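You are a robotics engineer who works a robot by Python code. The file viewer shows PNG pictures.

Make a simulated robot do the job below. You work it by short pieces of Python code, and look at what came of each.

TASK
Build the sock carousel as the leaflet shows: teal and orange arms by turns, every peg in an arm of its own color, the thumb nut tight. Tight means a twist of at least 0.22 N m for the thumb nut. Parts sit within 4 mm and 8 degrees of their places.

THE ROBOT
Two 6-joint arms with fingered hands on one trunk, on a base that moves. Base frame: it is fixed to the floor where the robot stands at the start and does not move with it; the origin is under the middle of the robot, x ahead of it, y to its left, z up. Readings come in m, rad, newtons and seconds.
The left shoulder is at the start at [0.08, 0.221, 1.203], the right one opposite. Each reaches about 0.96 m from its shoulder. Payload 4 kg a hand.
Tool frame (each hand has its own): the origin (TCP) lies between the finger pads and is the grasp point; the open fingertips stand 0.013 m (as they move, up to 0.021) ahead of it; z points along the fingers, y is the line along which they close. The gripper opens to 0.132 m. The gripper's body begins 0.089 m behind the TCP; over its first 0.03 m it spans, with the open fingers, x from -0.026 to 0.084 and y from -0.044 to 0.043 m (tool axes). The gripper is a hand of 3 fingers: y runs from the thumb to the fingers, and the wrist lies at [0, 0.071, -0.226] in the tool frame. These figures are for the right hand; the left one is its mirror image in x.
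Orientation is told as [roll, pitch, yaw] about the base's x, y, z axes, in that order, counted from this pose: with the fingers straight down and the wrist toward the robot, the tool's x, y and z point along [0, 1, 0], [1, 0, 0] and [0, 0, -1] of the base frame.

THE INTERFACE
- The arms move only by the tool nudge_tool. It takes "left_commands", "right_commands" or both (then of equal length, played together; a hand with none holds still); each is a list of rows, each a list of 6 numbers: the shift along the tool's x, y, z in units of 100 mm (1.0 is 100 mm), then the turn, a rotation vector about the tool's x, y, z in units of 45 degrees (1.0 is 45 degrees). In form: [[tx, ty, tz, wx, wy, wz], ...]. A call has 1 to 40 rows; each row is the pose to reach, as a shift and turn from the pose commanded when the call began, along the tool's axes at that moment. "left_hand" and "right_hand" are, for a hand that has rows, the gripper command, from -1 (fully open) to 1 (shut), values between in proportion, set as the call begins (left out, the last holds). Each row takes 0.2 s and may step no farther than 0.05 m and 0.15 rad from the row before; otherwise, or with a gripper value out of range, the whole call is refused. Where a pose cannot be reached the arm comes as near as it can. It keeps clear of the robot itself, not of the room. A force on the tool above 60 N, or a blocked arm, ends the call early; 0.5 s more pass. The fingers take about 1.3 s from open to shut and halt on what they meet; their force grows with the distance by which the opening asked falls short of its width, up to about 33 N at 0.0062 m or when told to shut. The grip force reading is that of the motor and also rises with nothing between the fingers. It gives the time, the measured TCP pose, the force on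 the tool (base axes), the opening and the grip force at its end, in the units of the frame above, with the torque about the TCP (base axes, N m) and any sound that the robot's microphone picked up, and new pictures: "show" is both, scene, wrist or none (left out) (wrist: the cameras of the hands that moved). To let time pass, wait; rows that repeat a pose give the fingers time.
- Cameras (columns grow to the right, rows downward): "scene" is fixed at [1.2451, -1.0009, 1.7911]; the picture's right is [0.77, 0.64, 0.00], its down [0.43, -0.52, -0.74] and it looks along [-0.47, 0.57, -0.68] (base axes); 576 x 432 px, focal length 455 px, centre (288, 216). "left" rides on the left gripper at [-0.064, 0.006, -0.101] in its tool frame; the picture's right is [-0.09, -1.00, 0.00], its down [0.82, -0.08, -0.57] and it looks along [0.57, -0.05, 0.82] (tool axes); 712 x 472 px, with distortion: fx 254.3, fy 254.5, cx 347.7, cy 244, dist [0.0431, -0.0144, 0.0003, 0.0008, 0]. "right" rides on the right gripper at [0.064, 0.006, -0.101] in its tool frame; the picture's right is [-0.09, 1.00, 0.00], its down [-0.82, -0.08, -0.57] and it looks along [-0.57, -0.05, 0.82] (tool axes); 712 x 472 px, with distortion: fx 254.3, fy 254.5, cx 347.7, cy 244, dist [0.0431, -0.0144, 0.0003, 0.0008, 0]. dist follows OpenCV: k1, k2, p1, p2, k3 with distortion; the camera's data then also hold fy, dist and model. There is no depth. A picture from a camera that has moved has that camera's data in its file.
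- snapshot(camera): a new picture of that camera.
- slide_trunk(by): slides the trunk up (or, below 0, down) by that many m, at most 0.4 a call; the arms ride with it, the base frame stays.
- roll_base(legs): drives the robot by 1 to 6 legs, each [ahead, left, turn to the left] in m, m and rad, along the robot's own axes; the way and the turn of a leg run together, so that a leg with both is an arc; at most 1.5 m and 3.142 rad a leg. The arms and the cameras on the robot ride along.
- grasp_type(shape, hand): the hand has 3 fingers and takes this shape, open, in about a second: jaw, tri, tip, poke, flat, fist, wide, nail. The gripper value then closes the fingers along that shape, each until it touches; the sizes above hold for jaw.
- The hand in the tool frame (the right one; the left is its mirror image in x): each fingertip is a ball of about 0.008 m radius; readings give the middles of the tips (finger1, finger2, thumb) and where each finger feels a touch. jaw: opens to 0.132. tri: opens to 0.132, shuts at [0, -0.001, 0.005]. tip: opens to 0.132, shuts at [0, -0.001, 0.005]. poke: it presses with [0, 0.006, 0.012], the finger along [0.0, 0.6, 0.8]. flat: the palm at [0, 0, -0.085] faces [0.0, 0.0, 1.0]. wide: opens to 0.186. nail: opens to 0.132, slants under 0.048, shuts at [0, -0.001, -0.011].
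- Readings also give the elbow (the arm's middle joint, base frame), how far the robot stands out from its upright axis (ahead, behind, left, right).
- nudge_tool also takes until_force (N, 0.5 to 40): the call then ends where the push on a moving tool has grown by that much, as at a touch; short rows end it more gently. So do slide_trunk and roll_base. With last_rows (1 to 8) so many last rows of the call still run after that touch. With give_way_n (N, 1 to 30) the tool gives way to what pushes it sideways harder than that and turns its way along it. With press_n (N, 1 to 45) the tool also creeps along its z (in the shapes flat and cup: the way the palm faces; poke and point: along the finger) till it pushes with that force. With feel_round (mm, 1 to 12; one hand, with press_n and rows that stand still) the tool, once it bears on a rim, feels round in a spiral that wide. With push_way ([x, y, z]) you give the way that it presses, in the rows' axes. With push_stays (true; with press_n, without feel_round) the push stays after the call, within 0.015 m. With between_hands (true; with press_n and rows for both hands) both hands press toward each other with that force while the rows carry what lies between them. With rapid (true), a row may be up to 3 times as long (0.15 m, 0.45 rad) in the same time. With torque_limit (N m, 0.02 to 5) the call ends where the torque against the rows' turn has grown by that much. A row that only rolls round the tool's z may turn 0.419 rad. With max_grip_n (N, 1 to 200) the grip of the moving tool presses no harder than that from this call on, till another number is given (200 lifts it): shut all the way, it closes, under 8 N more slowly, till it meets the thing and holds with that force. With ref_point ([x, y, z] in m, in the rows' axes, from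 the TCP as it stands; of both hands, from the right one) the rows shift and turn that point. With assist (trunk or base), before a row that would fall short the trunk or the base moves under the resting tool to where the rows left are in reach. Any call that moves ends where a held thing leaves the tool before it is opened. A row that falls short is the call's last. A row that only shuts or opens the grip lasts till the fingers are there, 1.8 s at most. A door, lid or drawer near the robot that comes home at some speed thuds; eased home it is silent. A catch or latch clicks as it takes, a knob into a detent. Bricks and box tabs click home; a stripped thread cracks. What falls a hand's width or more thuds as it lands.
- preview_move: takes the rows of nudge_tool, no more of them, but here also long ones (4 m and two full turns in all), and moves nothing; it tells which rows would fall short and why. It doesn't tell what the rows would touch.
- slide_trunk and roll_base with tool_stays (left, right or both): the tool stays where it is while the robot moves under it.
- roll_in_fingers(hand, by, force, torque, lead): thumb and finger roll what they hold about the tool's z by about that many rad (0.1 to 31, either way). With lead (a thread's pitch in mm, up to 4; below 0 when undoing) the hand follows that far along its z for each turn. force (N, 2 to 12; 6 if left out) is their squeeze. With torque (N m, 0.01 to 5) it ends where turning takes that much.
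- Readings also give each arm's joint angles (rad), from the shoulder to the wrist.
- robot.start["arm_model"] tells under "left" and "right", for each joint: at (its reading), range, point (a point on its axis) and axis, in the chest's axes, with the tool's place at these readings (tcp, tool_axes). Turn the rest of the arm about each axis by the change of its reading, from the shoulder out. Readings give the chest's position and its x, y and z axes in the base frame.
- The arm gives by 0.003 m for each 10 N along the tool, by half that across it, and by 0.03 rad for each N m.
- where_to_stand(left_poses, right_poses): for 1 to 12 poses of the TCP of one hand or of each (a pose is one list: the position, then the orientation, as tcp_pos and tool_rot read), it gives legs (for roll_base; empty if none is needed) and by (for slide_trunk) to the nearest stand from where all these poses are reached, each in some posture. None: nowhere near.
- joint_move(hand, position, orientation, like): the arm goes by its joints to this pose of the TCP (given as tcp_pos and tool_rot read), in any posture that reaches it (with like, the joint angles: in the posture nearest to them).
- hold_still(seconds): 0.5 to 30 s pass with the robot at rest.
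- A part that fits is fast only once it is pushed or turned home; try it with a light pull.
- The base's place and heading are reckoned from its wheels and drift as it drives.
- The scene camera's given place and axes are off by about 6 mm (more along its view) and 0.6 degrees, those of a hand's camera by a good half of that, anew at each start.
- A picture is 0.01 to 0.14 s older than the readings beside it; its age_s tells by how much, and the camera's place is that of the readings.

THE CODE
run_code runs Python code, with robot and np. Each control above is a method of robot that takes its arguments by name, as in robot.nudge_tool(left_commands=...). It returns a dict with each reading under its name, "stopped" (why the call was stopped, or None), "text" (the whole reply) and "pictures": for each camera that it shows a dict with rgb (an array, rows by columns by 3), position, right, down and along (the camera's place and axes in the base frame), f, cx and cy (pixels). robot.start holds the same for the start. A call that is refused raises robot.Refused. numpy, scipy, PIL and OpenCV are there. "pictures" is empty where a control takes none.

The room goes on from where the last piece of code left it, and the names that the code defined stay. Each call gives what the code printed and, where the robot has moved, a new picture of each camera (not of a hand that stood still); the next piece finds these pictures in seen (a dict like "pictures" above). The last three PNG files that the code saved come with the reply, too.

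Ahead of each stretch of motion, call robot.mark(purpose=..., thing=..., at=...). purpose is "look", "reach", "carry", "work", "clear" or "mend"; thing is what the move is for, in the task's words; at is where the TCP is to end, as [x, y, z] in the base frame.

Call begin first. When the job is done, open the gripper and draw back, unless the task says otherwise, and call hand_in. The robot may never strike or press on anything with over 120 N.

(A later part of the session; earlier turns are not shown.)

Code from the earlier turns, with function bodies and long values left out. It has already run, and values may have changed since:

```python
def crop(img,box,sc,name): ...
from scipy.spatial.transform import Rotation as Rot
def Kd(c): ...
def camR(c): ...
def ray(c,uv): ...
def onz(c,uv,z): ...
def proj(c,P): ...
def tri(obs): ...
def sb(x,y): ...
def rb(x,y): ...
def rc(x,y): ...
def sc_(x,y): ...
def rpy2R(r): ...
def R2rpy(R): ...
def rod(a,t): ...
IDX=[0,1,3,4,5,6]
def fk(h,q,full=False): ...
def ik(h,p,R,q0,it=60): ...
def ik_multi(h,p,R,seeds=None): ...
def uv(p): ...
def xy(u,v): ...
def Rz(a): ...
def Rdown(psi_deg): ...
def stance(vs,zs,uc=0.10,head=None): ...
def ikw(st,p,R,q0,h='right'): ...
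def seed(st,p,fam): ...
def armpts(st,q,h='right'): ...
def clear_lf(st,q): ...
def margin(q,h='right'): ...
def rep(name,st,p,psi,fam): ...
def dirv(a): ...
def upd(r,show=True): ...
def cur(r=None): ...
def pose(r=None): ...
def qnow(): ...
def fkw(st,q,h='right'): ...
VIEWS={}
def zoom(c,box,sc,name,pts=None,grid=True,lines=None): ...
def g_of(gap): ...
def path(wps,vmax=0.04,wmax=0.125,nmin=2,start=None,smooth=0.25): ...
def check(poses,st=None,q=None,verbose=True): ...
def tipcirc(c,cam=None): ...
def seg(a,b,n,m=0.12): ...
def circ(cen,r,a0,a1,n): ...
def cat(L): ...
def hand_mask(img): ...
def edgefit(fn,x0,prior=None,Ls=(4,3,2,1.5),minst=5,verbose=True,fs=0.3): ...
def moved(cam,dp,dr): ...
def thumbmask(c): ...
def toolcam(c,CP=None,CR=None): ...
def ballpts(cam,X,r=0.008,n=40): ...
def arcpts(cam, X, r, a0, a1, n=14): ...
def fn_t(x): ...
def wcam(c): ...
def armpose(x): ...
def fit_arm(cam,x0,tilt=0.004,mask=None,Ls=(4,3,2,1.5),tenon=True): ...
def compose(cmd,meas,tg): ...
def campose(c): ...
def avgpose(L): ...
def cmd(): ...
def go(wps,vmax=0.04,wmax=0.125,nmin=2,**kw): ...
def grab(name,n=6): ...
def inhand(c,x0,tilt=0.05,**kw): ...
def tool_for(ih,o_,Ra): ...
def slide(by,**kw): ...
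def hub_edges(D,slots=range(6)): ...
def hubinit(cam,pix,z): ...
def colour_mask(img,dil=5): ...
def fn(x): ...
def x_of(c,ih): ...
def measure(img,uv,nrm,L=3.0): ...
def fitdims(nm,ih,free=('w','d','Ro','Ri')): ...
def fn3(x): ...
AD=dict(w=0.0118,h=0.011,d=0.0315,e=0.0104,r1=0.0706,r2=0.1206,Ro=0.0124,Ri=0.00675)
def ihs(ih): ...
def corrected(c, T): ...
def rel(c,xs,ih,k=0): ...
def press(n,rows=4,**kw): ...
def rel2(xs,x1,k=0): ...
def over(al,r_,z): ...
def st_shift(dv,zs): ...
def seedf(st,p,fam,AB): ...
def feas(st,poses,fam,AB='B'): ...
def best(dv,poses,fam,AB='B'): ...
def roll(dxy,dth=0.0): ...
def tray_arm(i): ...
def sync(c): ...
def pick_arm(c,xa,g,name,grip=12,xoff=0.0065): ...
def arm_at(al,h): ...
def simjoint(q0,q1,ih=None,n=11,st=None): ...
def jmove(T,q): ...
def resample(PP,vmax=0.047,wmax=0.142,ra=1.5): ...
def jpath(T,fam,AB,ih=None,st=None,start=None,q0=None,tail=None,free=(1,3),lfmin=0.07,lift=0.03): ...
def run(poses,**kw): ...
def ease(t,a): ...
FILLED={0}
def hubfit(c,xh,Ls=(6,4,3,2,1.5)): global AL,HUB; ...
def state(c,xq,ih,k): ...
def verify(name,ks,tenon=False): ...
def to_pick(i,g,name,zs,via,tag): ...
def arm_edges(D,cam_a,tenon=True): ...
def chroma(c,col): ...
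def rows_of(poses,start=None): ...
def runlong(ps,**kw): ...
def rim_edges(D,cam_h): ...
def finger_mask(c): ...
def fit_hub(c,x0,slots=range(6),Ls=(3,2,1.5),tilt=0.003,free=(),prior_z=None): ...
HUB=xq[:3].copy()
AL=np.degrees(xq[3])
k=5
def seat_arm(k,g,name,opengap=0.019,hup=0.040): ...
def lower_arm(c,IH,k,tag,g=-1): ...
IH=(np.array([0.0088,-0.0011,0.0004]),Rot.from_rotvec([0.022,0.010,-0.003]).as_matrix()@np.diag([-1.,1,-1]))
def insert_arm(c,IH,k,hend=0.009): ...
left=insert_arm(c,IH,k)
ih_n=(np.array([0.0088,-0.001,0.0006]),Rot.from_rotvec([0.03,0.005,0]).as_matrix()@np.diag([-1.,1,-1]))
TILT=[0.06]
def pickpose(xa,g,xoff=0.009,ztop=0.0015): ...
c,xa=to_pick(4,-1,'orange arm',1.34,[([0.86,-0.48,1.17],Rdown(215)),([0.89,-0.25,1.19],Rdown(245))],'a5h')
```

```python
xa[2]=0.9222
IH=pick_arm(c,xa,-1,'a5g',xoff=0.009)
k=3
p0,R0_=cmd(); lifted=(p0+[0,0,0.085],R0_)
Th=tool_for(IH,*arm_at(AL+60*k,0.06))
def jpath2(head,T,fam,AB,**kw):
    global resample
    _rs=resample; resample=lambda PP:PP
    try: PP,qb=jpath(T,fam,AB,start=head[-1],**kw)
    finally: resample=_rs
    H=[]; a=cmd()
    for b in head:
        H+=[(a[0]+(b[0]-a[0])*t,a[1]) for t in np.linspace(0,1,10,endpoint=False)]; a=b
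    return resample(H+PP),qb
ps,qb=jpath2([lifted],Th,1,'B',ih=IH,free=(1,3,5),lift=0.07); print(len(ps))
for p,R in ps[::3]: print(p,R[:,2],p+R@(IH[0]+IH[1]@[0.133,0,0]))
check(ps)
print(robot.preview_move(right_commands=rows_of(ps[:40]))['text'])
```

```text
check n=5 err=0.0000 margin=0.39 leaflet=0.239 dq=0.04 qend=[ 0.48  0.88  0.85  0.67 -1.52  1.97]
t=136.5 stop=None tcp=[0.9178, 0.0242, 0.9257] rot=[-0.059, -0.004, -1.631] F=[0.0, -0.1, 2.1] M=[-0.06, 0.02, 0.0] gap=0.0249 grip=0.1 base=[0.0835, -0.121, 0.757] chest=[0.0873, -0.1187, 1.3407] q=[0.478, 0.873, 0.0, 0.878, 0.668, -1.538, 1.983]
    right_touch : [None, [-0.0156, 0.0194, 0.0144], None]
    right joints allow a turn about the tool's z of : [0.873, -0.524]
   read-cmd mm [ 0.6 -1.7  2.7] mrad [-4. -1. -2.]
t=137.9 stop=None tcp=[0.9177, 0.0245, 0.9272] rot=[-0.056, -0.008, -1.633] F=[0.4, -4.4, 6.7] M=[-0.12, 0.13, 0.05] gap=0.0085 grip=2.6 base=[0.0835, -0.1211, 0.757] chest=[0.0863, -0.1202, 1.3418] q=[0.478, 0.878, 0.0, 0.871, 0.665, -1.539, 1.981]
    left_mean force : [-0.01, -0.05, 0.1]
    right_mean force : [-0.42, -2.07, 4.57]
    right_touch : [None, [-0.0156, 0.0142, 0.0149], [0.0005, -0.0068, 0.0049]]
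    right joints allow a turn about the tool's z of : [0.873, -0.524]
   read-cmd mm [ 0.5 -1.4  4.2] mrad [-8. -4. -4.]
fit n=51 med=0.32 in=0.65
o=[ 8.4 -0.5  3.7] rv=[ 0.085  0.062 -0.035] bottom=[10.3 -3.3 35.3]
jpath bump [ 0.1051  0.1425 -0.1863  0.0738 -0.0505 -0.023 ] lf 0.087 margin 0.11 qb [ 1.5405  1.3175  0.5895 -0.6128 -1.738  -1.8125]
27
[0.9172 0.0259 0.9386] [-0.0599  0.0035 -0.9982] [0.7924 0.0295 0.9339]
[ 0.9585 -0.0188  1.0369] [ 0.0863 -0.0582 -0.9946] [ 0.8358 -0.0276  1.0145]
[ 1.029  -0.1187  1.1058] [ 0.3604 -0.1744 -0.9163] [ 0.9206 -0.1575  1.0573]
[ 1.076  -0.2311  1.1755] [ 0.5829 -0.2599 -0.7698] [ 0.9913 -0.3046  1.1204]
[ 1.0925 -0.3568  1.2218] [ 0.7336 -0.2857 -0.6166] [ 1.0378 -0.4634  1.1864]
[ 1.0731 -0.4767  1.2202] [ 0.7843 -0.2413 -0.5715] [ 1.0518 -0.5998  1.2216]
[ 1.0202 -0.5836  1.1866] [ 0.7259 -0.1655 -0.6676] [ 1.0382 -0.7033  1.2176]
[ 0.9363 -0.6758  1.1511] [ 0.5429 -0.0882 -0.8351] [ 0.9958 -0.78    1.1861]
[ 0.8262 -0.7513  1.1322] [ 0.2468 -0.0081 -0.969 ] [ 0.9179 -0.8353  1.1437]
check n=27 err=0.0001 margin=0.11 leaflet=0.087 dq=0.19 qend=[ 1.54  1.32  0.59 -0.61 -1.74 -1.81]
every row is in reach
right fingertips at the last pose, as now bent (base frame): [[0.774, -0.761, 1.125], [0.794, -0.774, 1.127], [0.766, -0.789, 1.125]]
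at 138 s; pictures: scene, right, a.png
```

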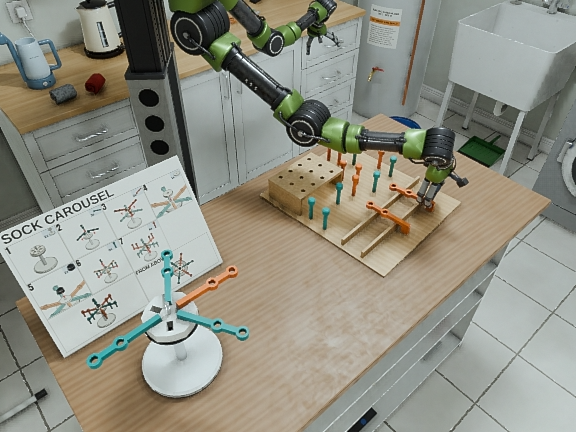

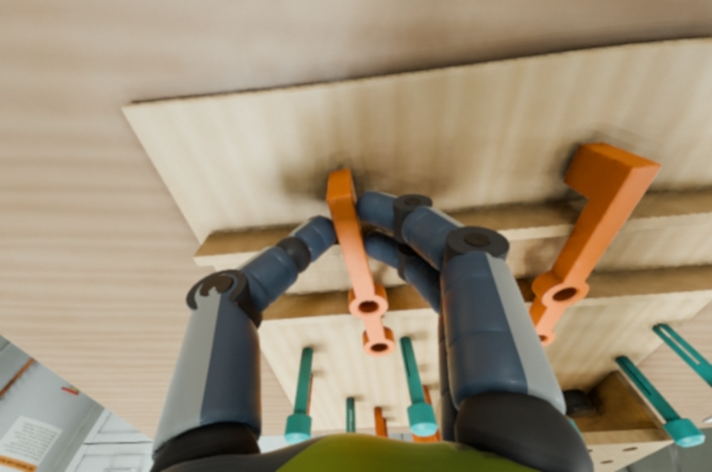

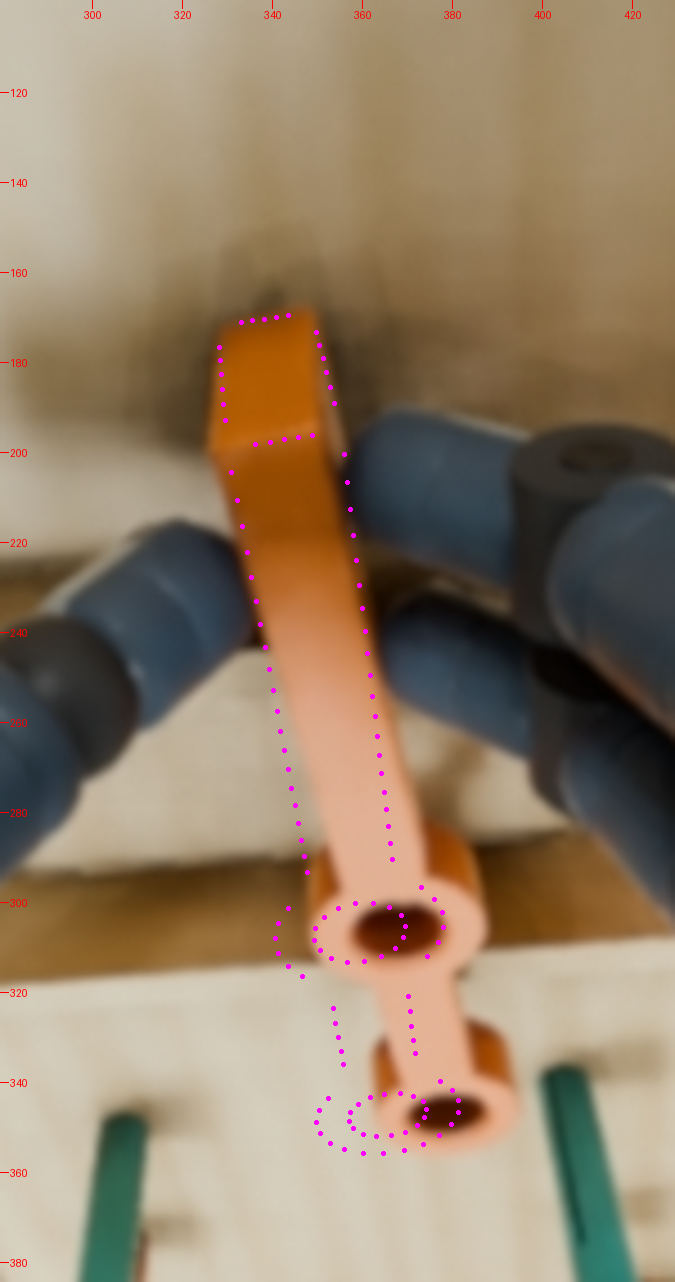

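```python
c=VIEWS['a5g']; c['tcp']=avgpose([c['read'],campose(c)])
cam=wcam(c); A_,B_=onz(cam,[(378.5,346.7),(368,306.3)],0.9228); a_=np.arctan2(*(A_-B_)[1::-1]); print(np.linalg.norm(A_-B_),np.degrees(a_))
o_=B_-AD['r1']*dirv(np.degrees(a_))
xb,pts=fit_arm(cam,np.r_[o_,a_,0,0],tilt=0.02,Ls=(3,2,1.5)); print(xb,np.degrees(xb[3]),xa)
zoom(c,(280,140,430,385),4.5,'a.png',pts=pts)
print('rail',(onz(cam,[(300,244.5),(300,256)],0.911)-xb[:3])@Rz(xb[3]))
```

```text
0.04982967402425483 -176.7892440656982
fit n=123 med=0.23 in=0.81
[ 0.9266  0.0249  0.9235 -3.0786 -0.0016  0.0006] -176.39185776045184 [ 0.9262  0.0257  0.9222  3.083   0.0011 -0.0045]
rail [[ 0.0206 -0.0309 -0.0125]
 [ 0.0291 -0.0338 -0.0125]]
at 138 s; pictures: a.png
```

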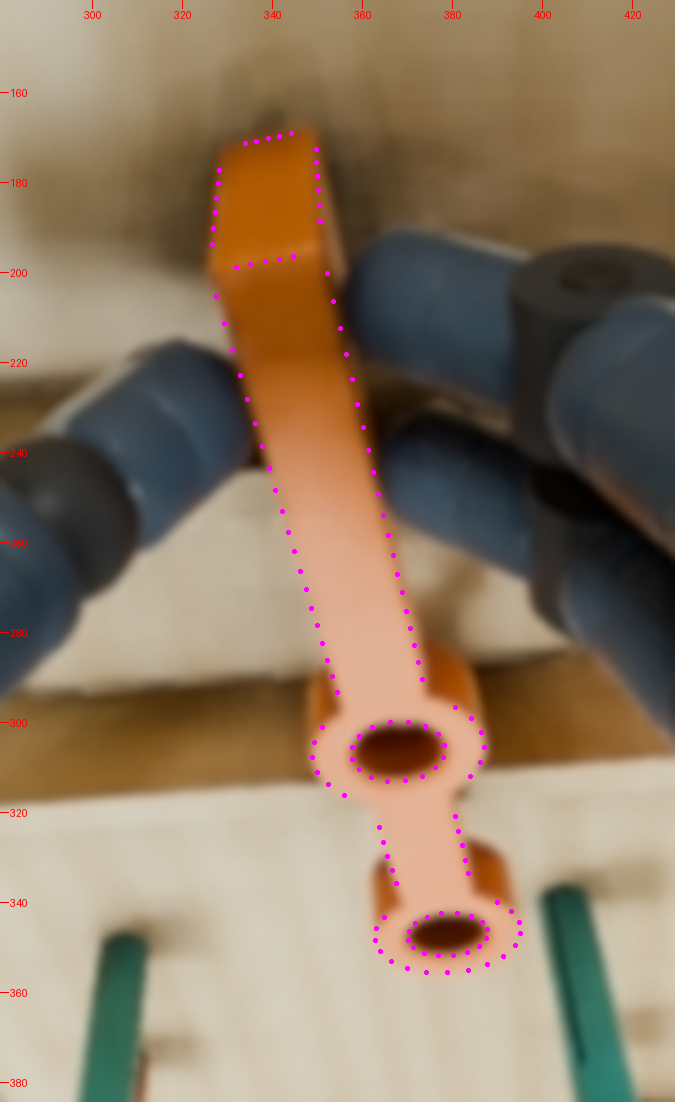

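```python
P,R=pickpose(xb,-1,xoff=0.0065,ztop=0.0018)
robot.mark(purpose='mend',thing='orange arm',at=P.tolist())
p0,R0_=cmd(); up=(p0+[0,0,0.006],R0_)
ps=[up,up]+path([(P+[0,0,0.004],R),(P,R)],vmax=0.006,start=up)
r=run(ps,gap=0.022)
assert 'right_touch' not in r
r=run([cmd()],hand=1.0,max_grip_n=12,chk=False)
c=grab('a5g2'); IH,pts=inhand(c,xb,Ls=(6,4,3,2,1.5)); print(ihs(IH))
zoom(c,(280,140,430,385),4.5,'a.png',pts=pts)
```

```text
check n=6 err=0.0001 margin=0.44 leaflet=0.239 dq=0.08 qend=[ 0.48  0.94  0.74  0.69 -1.56  1.84]
t=139.6 stop=None tcp=[0.9204, 0.0233, 0.9234] rot=[-0.059, -0.002, -1.512] F=[0.1, -1.0, -0.9] M=[0.0, -0.03, -0.01] gap=0.0218 grip=0.0 base=[0.0835, -0.121, 0.757] chest=[0.0868, -0.1187, 1.3391] q=[0.483, 0.922, 0.0, 0.784, 0.689, -1.58, 1.857]
    right joints allow a turn about the tool's z of : [1.047, -0.349]
   read-cmd mm [ 0.3 -0.8 -1.2] mrad [-2. -1. -4.]
t=141.5 stop=None tcp=[0.9218, 0.0227, 0.9239] rot=[-0.055, -0.005, -1.514] F=[0.3, 0.1, -0.6] M=[0.01, -0.04, 0.01] gap=0.008 grip=12.3 base=[0.0835, -0.121, 0.757] chest=[0.0868, -0.1187, 1.3391] q=[0.485, 0.92, 0.0, 0.789, 0.689, -1.581, 1.857]
    left_mean force : [-0.03, -0.23, -0.03]
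    right_mean force : [-0.02, -0.05, 0.2]
    right_touch : [[0.0105, 0.0059, 0.0052], [-0.0121, 0.0057, 0.0055], [-0.001, -0.0061, 0.004]]
    right joints allow a turn about the tool's z of : [1.047, -0.349]
   read-cmd mm [ 1.7 -1.4 -0.7] mrad [-5. -5. -6.]
fit n=116 med=0.20 in=0.94
o=[ 5.5 -0.2  0.7] rv=[ 0.054  0.057 -0.022] bottom=[ 7.3 -2.  32.4]
at 141 s; pictures: scene, right, a.png
```

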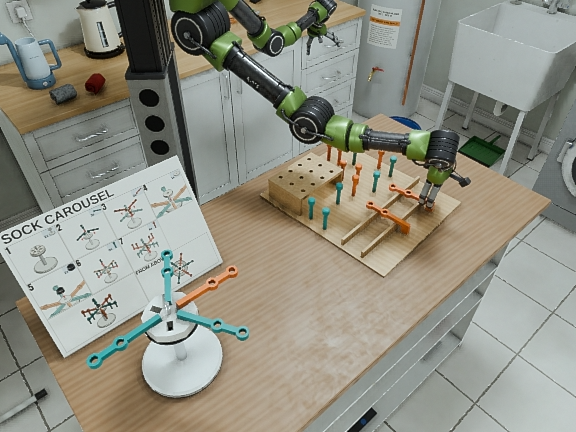

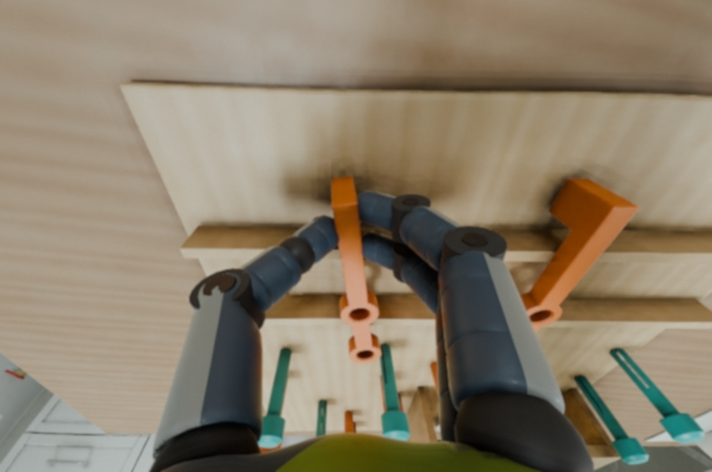

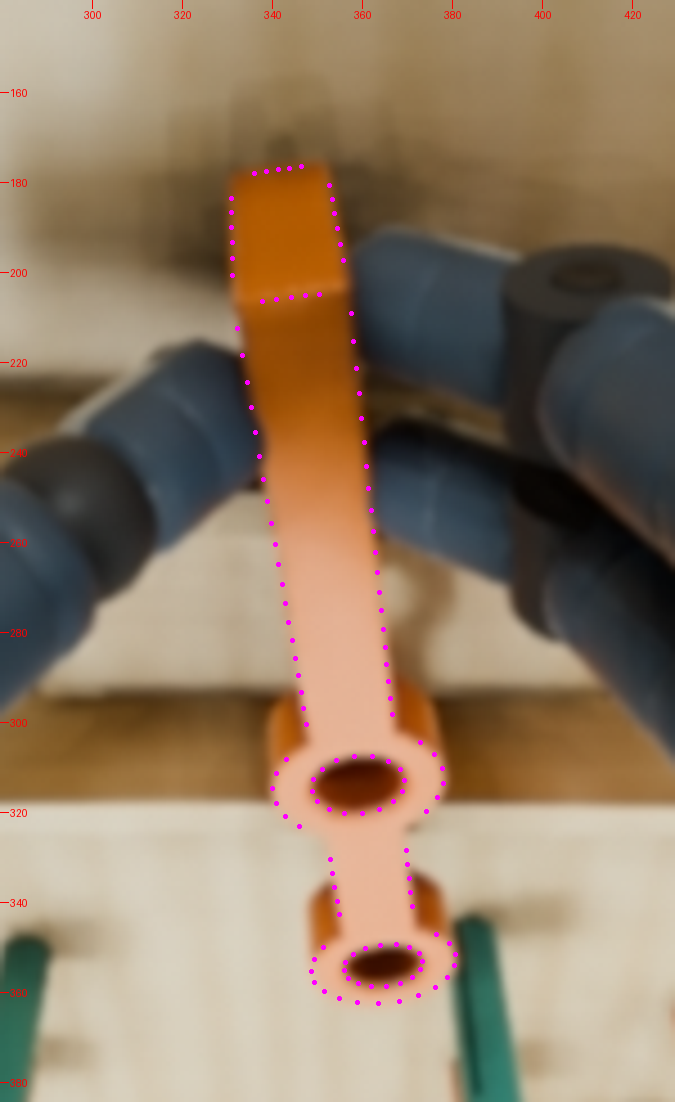

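```python
p0,R0_=cmd(); lifted=(p0+[0,0,0.085],R0_)
Th=tool_for(IH,*arm_at(AL+60*k,0.06))
ps,qb=jpath2([lifted],Th,1,'B',ih=IH,free=(1,3,5),lift=0.07); print(len(ps))
low=[min((p+R@(IH[0]+IH[1]@v))[2] for v in ([0.133,0,-0.012],[0,0,-0.032])) for p,R in ps]; print(np.round(low,3))
pv=robot.preview_move(right_commands=rows_of(ps[:40]))['text']; print(pv)
assert 'every row' in pv
robot.mark(purpose='carry',thing='orange arm',at=tool_for(IH,*arm_at(AL+60*k,0))[0].tolist())
r=runlong(ps)
c=grab('a5p'); sync(c)
xq,ph=hubfit(c,np.r_[HUB,np.radians(AL),0,0])
IH,pts=inhand(c,x_of(c,IH),Ls=(4,3,2,1.5)); print(ihs(IH)); state(c,xq,IH,k)
zoom(c,(230,10,460,385),3,'b.png',pts=np.r_[ph,pts])
```

```text
jpath bump [ 0.1206  0.1072  0.0951  0.0969 -0.0841  0.0088] lf 0.080 margin 0.26 qb [ 1.5331  1.2985  0.6241 -0.6435 -1.7425 -1.8346]
30
[0.907 0.949 0.985 1.006 1.015 1.028 1.043 1.061 1.082 1.105 1.13  1.157 1.182 1.205 1.225 1.241 1.246 1.236 1.222 1.204 1.186 1.166 1.148 1.132 1.118 1.107
 1.099 1.095 1.094 1.095]
every row is in reach
right fingertips at the last pose, as now bent (base frame): [[0.771, -0.76, 1.121], [0.79, -0.775, 1.124], [0.766, -0.786, 1.123]]
check n=30 err=0.0000 margin=0.26 leaflet=0.080 dq=0.16 qend=[ 1.53  1.3   0.62 -0.64 -1.74 -1.83]
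t=148.6 stop=None tcp=[0.7727, -0.7779, 1.1266] rot=[-0.055, -0.055, 0.908] F=[1.1, 0.9, -0.6] M=[-0.01, 0.0, 0.0] gap=0.0081 grip=12.4 base=[0.0835, -0.121, 0.757] chest=[0.0886, -0.1224, 1.3406] q=[1.538, 1.297, 0.0, 0.625, -0.642, -1.74, -1.836]
    right_touch : [[0.0106, 0.0051, 0.0051], [-0.0119, 0.006, 0.004], [-0.0003, -0.0063, 0.0037]]
    right joints allow a turn about the tool's z of : [0.175, -1.222]
   read-cmd mm [ 0.2 -2.4 -1. ] mrad [1. 1. 0.]
sync [ 0.  -2.1 -0.5]
fit n=109 med=0.09 in=0.91
hub [ 0.7442 -0.7561  1.0535  2.4972  0.0008 -0.0013] 143.08
fit n=119 med=0.19 in=0.91
o=[ 6.  -0.6  0.1] rv=[ 0.021  0.071 -0.018] bottom=[ 8.3 -1.3 31.8]
bottom-slot mm [-0.17  0.34 41.28] turn [ 0.032  0.014 -0.001]
at 149 s; pictures: scene, right, b.png
```

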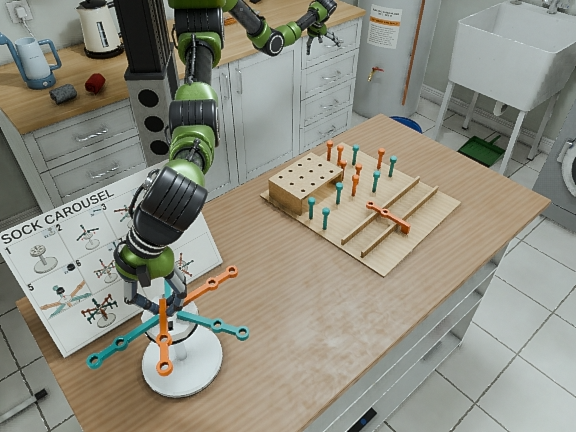

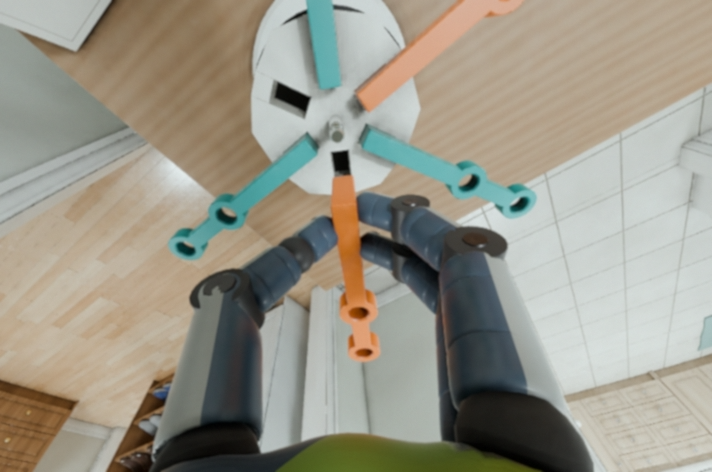

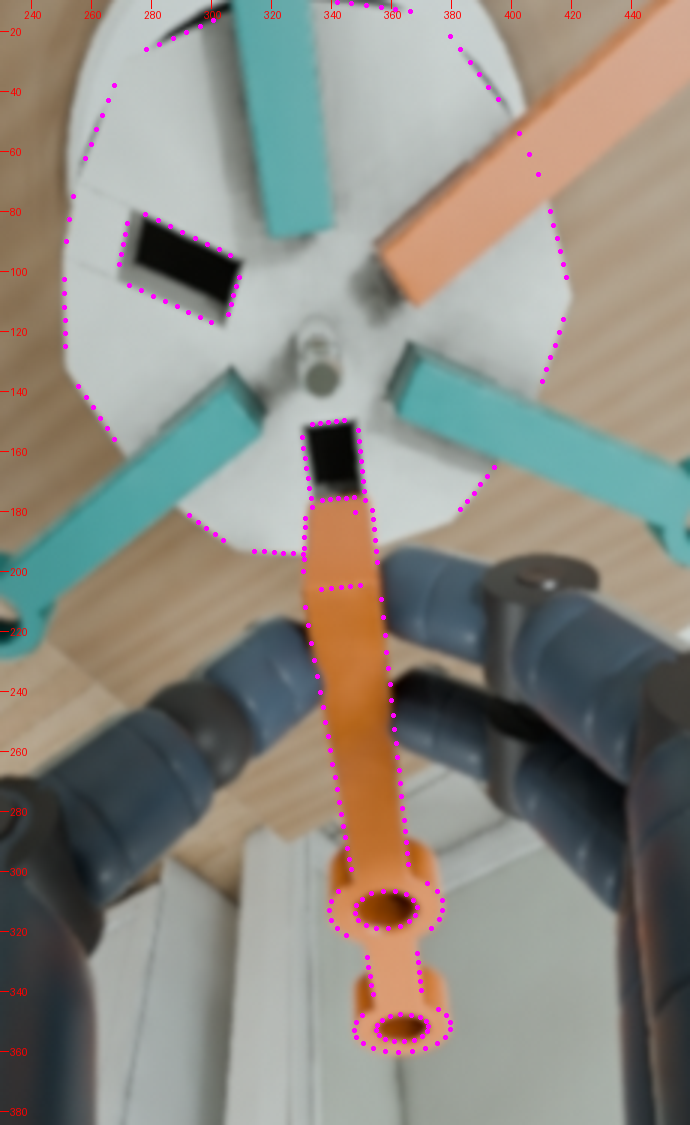

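```python
c,IH=lower_arm(c,IH,k,'a5q')
```

```text
check n=4 err=0.0000 margin=0.26 leaflet=0.056 dq=0.04 qend=[ 1.52  1.2   0.71 -0.67 -1.72 -1.82]
t=149.8 stop=None tcp=[0.7729, -0.7758, 1.0917] rot=[-0.07, -0.031, 0.908] F=[-0.1, -0.5, -0.3] M=[-0.02, -0.01, 0.01] gap=0.0081 grip=11.7 base=[0.0835, -0.121, 0.757] chest=[0.0885, -0.1224, 1.3406] q=[1.529, 1.216, 0.0, 0.681, -0.663, -1.709, -1.81]
    right_touch : [[0.0107, 0.006, 0.0048], [-0.0122, 0.0052, 0.0036], [-0.0009, -0.0064, 0.0041]]
    right joints allow a turn about the tool's z of : [0.175, -1.222]
   read-cmd mm [0.2 1.1 0.9] mrad [ 8. -4. -1.]
fit n=83 med=0.10 in=0.95
hub [ 0.7444 -0.7569  1.0536  2.4995  0.0062  0.0014] 143.21
fit n=119 med=0.18 in=0.87
o=[ 6.  -0.8  1.2] rv=[ 0.016  0.061 -0.019] bottom=[ 8.  -1.3 32.9]
bottom-slot mm [-0.2   0.72  3.78] turn [ 0.01  -0.01  -0.002]
at 150 s; pictures: scene, right, a.png
```

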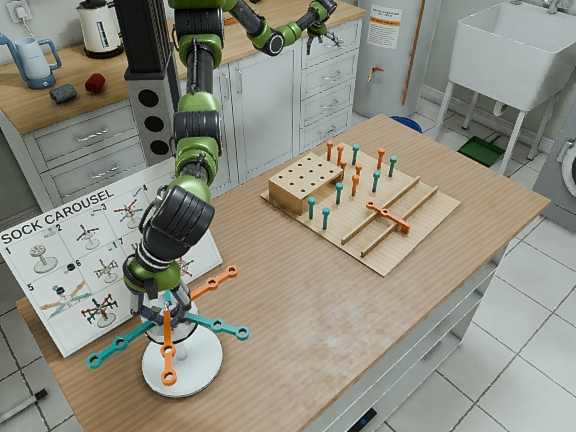

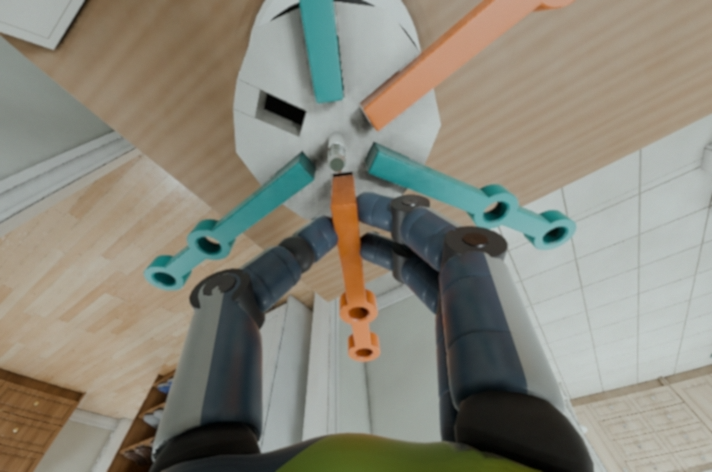

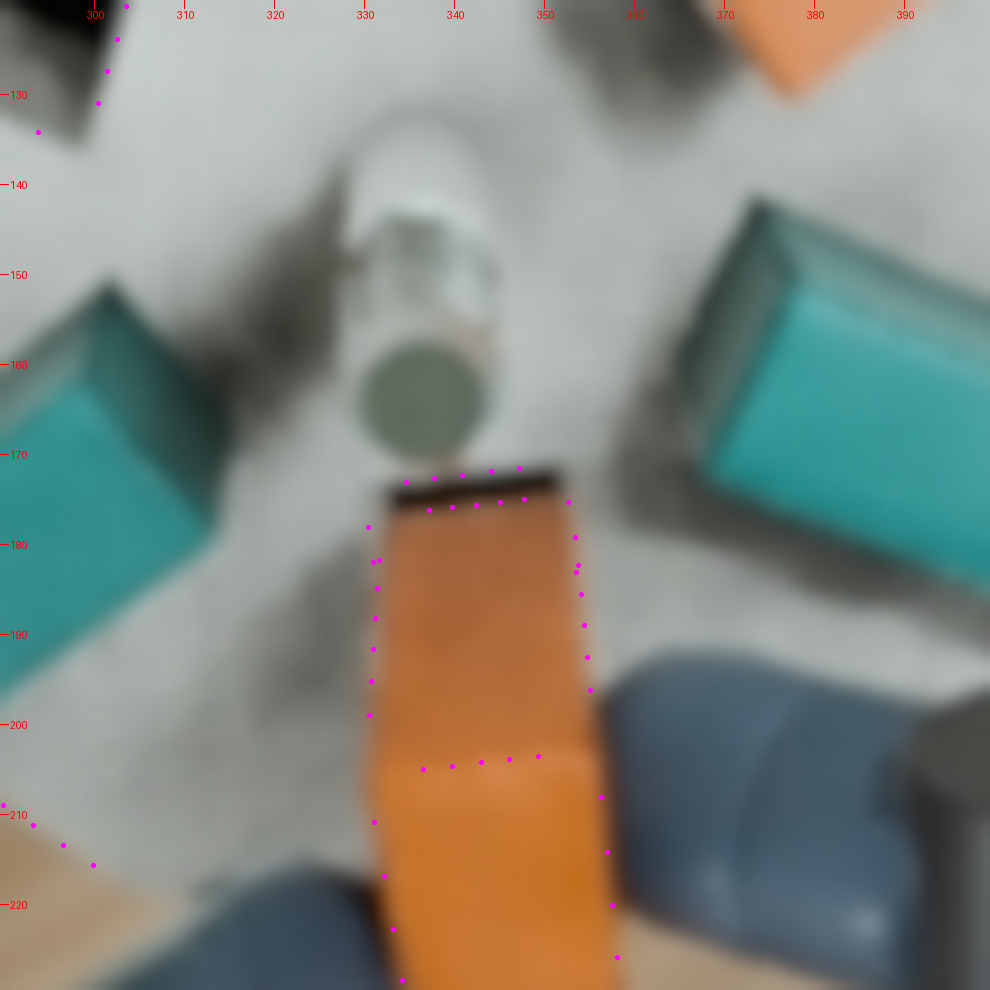

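```python
left=insert_arm(c,IH,k,hend=0.0105)
if left<0.003:
    seat_arm(k,-1,'orange arm',opengap=0.018,hup=0.042); FILLED.add(k)
```

```text
check n=7 err=0.0001 margin=0.30 leaflet=0.056 dq=0.02 qend=[ 1.52  1.2   0.67 -0.68 -1.69 -1.8 ]
t=151.5 stop=None tcp=[0.7735, -0.7765, 1.0795] rot=[-0.065, -0.011, 0.907] F=[-0.5, 0.0, -1.0] M=[0.03, 0.05, 0.0] gap=0.0079 grip=11.9 base=[0.0835, -0.121, 0.757] chest=[0.0885, -0.1224, 1.3406] q=[1.522, 1.208, 0.0, 0.656, -0.681, -1.686, -1.791]
    right_touch : [[0.0109, 0.0062, 0.0044], [-0.0116, 0.0065, 0.0036], [-0.0005, -0.0062, 0.0033]]
    right joints allow a turn about the tool's z of : [0.175, -1.222]
   read-cmd mm [0.6 1.  2. ] mrad [-3. -2. -4.]
left to go mm 0.0
check n=6 err=0.0000 margin=0.30 leaflet=0.056 dq=0.09 qend=[ 1.51  1.3   0.52 -0.7  -1.68 -1.82]
t=153.8 stop=None tcp=[0.7724, -0.7755, 1.0962] rot=[-0.007, -0.001, 0.929] F=[-0.3, 0.1, 0.6] M=[0.0, 0.0, -0.04] gap=0.0181 grip=0.0 base=[0.0835, -0.121, 0.757] chest=[0.0886, -0.1223, 1.3406] q=[1.518, 1.314, 0.0, 0.49, -0.691, -1.67, -1.806]
    right joints allow a turn about the tool's z of : [0.0, -1.222]
   read-cmd mm [0.6 1.9 0.6] mrad [-3. -6.  0.]
check n=10 err=0.0001 margin=0.32 leaflet=0.078 dq=0.02 qend=[ 1.51  1.28  0.5  -0.7  -1.65 -1.79]
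t=156.9 stop=stopped in row 10 (right hand): the force on the tool changed by as much as was asked; the commanded pose now lies on the row's line, as far along as the tool got tcp=[0.7739, -0.7761, 1.0809] rot=[-0.004, -0.002, 0.927] F=[0.2, -0.5, 1.1] M=[-0.01, 0.01, 0.01] gap=0.0 grip=20.5 base=[0.0835, -0.121, 0.757] chest=[0.0884, -0.1224, 1.3405] q=[1.517, 1.302, 0.0, 0.468, -0.689, -1.646, -1.784]
    right joints allow a turn about the tool's z of : [0.0, -1.222]
    stopped in row 10 (right hand) : the force on the tool changed by as much as was asked; the commanded pose now lies on the row's line, as far along as the tool got
   read-cmd mm [2.1 1.3 0. ] mrad [-1. -4. -2.]
TCP over hub mm 27.3
at 157 s; pictures: scene, right
```

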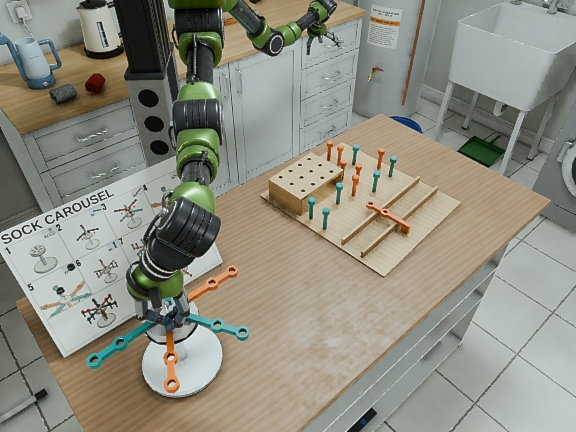

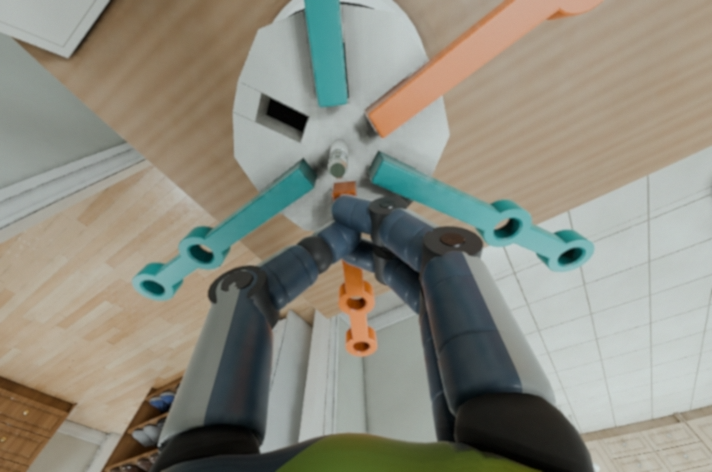

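```python
TILT[0]=0.0
robot.mark(purpose='clear',thing='orange arm',at=(cmd()[0]+[0,0,0.11]).tolist())
r=slide(0.11)
P,R=pickpose(tray_arm(2),1,xoff=0.0065)
robot.mark(purpose='reach',thing='orange arm',at=P.tolist())
ps=path([([0.90,-0.50,1.12],Rdown(85)),(P+[0,-0.03,0.075],Rdown(90)),(P+[0,0,0.05],R)],vmax=0.047,start=cmd())
em,mm,lf,_=check(ps); assert mm>0.05
r=run(ps,gap=0.028)
c=grab('a6h'); sync(c); xa,pts=fit_arm(wcam(c),tray_arm(2),tilt=0.002,Ls=(8,5,3,2,1.5),tenon=False); print(xa,xa-tray_arm(2))
zoom(c,(260,0,450,260),4.5,'a.png',pts=pts)
```

```text
t=158.9 stop=None tcp=[0.7723, -0.7755, 1.1894] rot=[-0.002, -0.003, 0.929] F=[-0.4, 0.1, -0.3] M=[-0.02, -0.01, -0.01] gap=0.0 grip=19.9 base=[0.0835, -0.121, 0.757] chest=[0.0879, -0.122, 1.4505] q=[1.518, 1.297, 0.0, 0.473, -0.691, -1.648, -1.787]
check n=18 err=0.0001 margin=0.13 leaflet=0.121 dq=0.17 qend=[ 0.45  0.86  0.72 -0.67 -1.81 -1.29]
check n=18 err=0.0001 margin=0.13 leaflet=0.121 dq=0.17 qend=[ 0.45  0.86  0.72 -0.67 -1.81 -1.29]
t=163.7 stop=None tcp=[0.9134, -0.1015, 0.973] rot=[0.0, -0.002, 1.51] F=[-1.0, -0.5, 0.8] M=[0.01, -0.01, 0.0] gap=0.0272 grip=0.1 base=[0.0835, -0.121, 0.757] chest=[0.0887, -0.1189, 1.4489] q=[0.457, 0.852, 0.0, 0.74, -0.663, -1.813, -1.3]
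    right joints allow a turn about the tool's z of : [0.349, -1.571]
   read-cmd mm [ 1.1  2.5 -1.7] mrad [ 2. -0. -2.]
sync [ 0.6  2.1 -0.8]
fit n=94 med=0.15 in=0.84
[ 0.9184 -0.1041  0.924   3.0864  0.0009 -0.    ] [-0.0004  0.0006  0.0008  0.0034  0.0009 -0.    ]
at 164 s; pictures: scene, right, left, a.png
```

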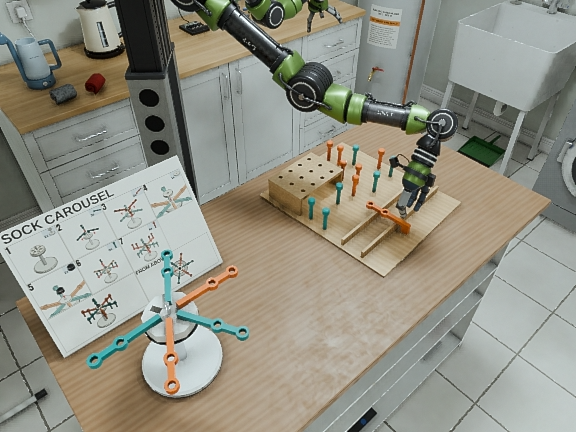

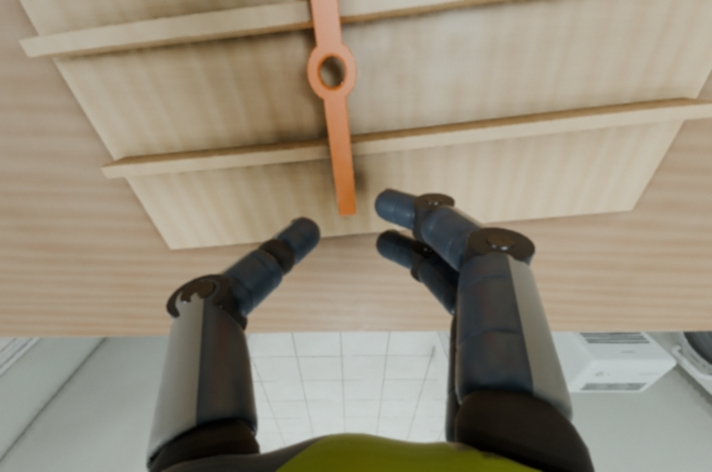

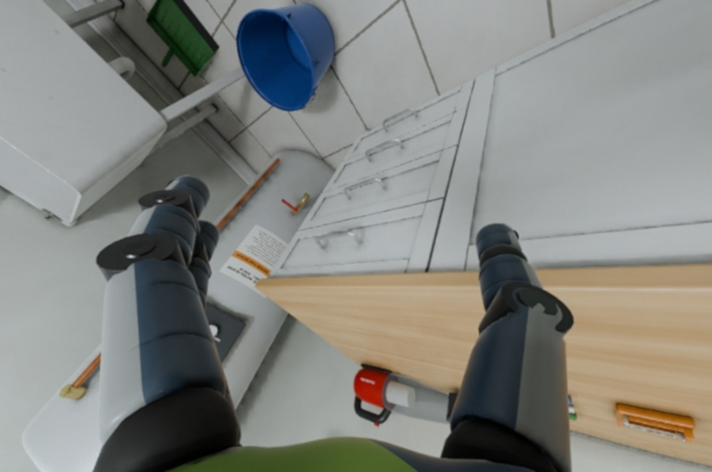

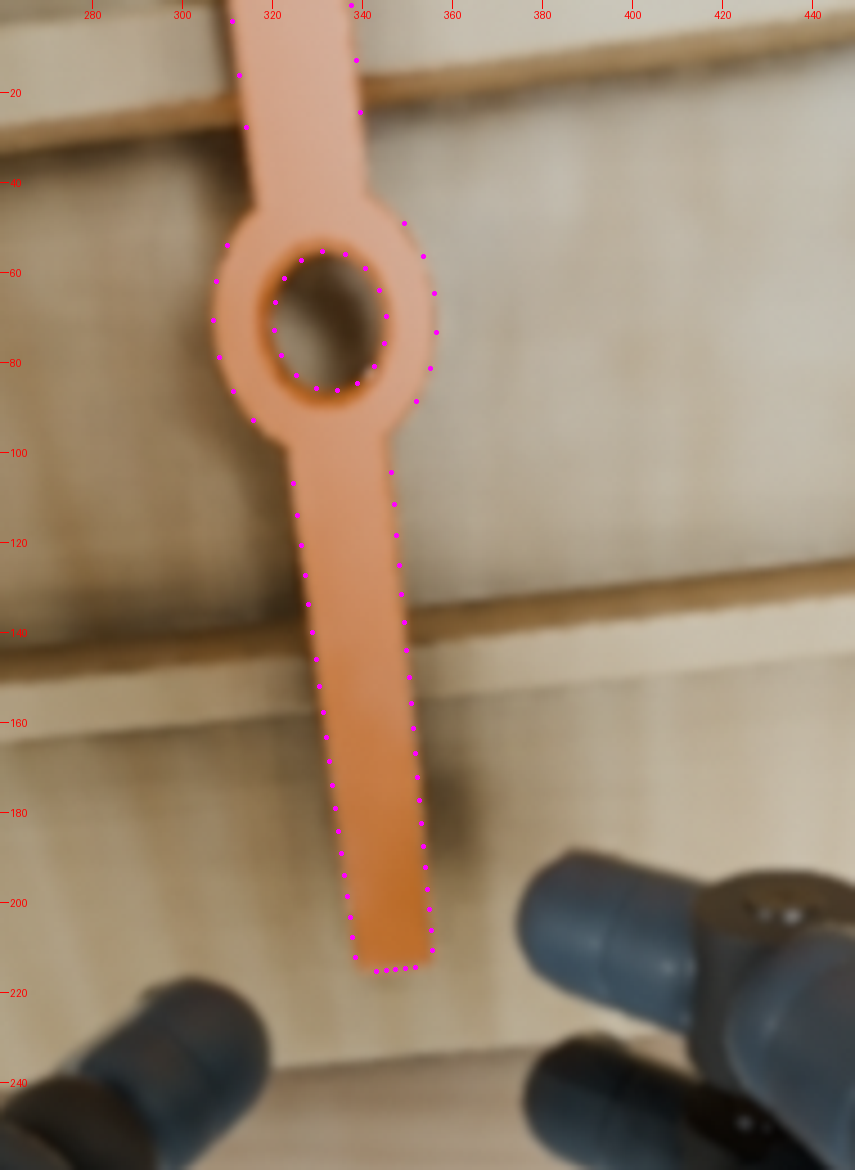

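```python
P,R=corrected(c,pickpose(xa,1,xoff=0.007,ztop=0.0015))
r=go([(P+[0,0,0.018],R),(P,R)],vmax=0.02,gap=0.024)
assert 'right_touch' not in r
r=run([cmd()],hand=1.0,max_grip_n=12,chk=False)
assert r['right_gripper_force']>9
c=grab('a6g')
ih0=(np.array([-0.007,0.0,0.0005]),Rot.from_rotvec([0.04,0.0,-0.01]).as_matrix()@np.diag([1.,-1,-1]))
IH,pts=inhand(c,x_of(c,ih0),tilt=0.02,Ls=(4,3,2,1.5),tenon=False); print(ihs(IH))
zoom(c,(270,20,400,280),4.5,'a.png',pts=pts)
k=1
robot.mark(purpose='carry',thing='orange arm',at=tool_for(IH,*arm_at(AL+60*k,0))[0].tolist())
r=slide(0.12)
T=tool_for(IH,*arm_at(AL+60*k,0.055))
r=go([([0.89,-0.35,1.11],Rdown(100)),(T[0]+[0.02,0.08,0.025],T[1]),T],vmax=0.047)
c=grab('a6p'); sync(c)
xq,ph=hubfit(c,np.r_[HUB,np.radians(AL),0,0])
IH,pts=inhand(c,x_of(c,IH),Ls=(3,2,1.5),tilt=0.05,tenon=False); print(ihs(IH)); state(c,xq,IH,k)
zoom(c,(250,30,450,330),4,'b.png',pts=np.r_[ph,pts])
```

```text
check n=5 err=0.0001 margin=0.20 leaflet=0.281 dq=0.08 qend=[ 0.45  0.9   0.5  -0.65 -1.66 -1.18]
t=165.1 stop=None tcp=[0.912, -0.1037, 0.9248] rot=[0.0, -0.003, 1.518] F=[0.8, 0.0, -0.2] M=[0.0, -0.02, 0.0] gap=0.0238 grip=0.0 base=[0.0835, -0.121, 0.757] chest=[0.0887, -0.1189, 1.4489] q=[0.457, 0.899, 0.0, 0.504, -0.648, -1.66, -1.192]
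    right joints allow a turn about the tool's z of : [0.0, -1.571]
   read-cmd mm [ 0.6 -0.3 -0.7] mrad [ 3. -0.  2.]
t=166.6 stop=None tcp=[0.9119, -0.1038, 0.9247] rot=[0.0, -0.003, 1.518] F=[-0.6, 0.2, -0.5] M=[-0.03, -0.04, 0.01] gap=0.0074 grip=12.8 base=[0.0835, -0.121, 0.757] chest=[0.0888, -0.1189, 1.4489] q=[0.457, 0.899, 0.0, 0.506, -0.648, -1.66, -1.192]
    left_mean force : [-0.1, -0.02, -0.2]
    right_mean force : [-0.06, -0.14, 0.19]
    right_touch : [[0.0122, 0.0064, 0.0051], [-0.0115, 0.0046, 0.005], [0.0002, -0.0071, 0.0041]]
    right joints allow a turn about the tool's z of : [0.0, -1.571]
   read-cmd mm [ 0.5 -0.4 -0.8] mrad [ 3. -0.  2.]
fit n=74 med=0.26 in=0.80
o=[-7.5 -1.2  1.8] rv=[0.192 0.016 0.041] bottom=[-6.8 -7.2 33. ]
t=168.7 stop=None tcp=[0.9126, -0.1041, 1.045] rot=[0.0, -0.003, 1.518] F=[0.6, -0.9, -0.5] M=[0.05, -0.05, 0.04] gap=0.0079 grip=12.4 base=[0.0835, -0.121, 0.757] chest=[0.0879, -0.1188, 1.5685] q=[0.459, 0.897, 0.0, 0.51, -0.648, -1.662, -1.194]
    right_touch : [[0.0118, 0.0064, 0.0049], [-0.0113, 0.0051, 0.0046], [-0.0002, -0.0055, 0.0039]]
check n=18 err=0.0001 margin=0.09 leaflet=0.091 dq=0.19 qend=[ 1.67  0.88  0.81 -0.09 -1.18 -2.91]
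t=173.4 stop=None tcp=[0.7119, -0.773, 1.1209] rot=[-0.023, -0.187, 2.015] F=[0.3, 0.3, 0.6] M=[0.02, -0.02, -0.01] gap=0.0079 grip=11.7 base=[0.0835, -0.121, 0.757] chest=[0.0864, -0.1207, 1.5699] q=[1.676, 0.88, 0.0, 0.792, -0.091, -1.168, -2.909]
    right_touch : [[0.0123, 0.0046, 0.0045], [-0.0111, 0.0051, 0.0041], [0.0005, -0.0066, 0.0034]]
    right joints allow a turn about the tool's z of : [0.698, 0.0]
   read-cmd mm [ 1.5 -2.1 -1.3] mrad [-3. -4. -5.]
sync [ 1.6 -2.1 -0.8]
fit n=32 med=0.09 in=0.84
hub [ 0.7401 -0.7584  1.0625  2.4695  0.0147  0.0004] 141.49
fit n=72 med=0.15 in=0.81
o=[-7.1 -1.6  1. ] rv=[ 0.037 -0.004  0.03 ] bottom=[-7.2 -2.8 32.7]
bottom-slot mm [-5.44 -0.64 26.42] turn [-0.152  0.017  0.038]
at 173 s; pictures: scene, right, left, a.png, b.png
```

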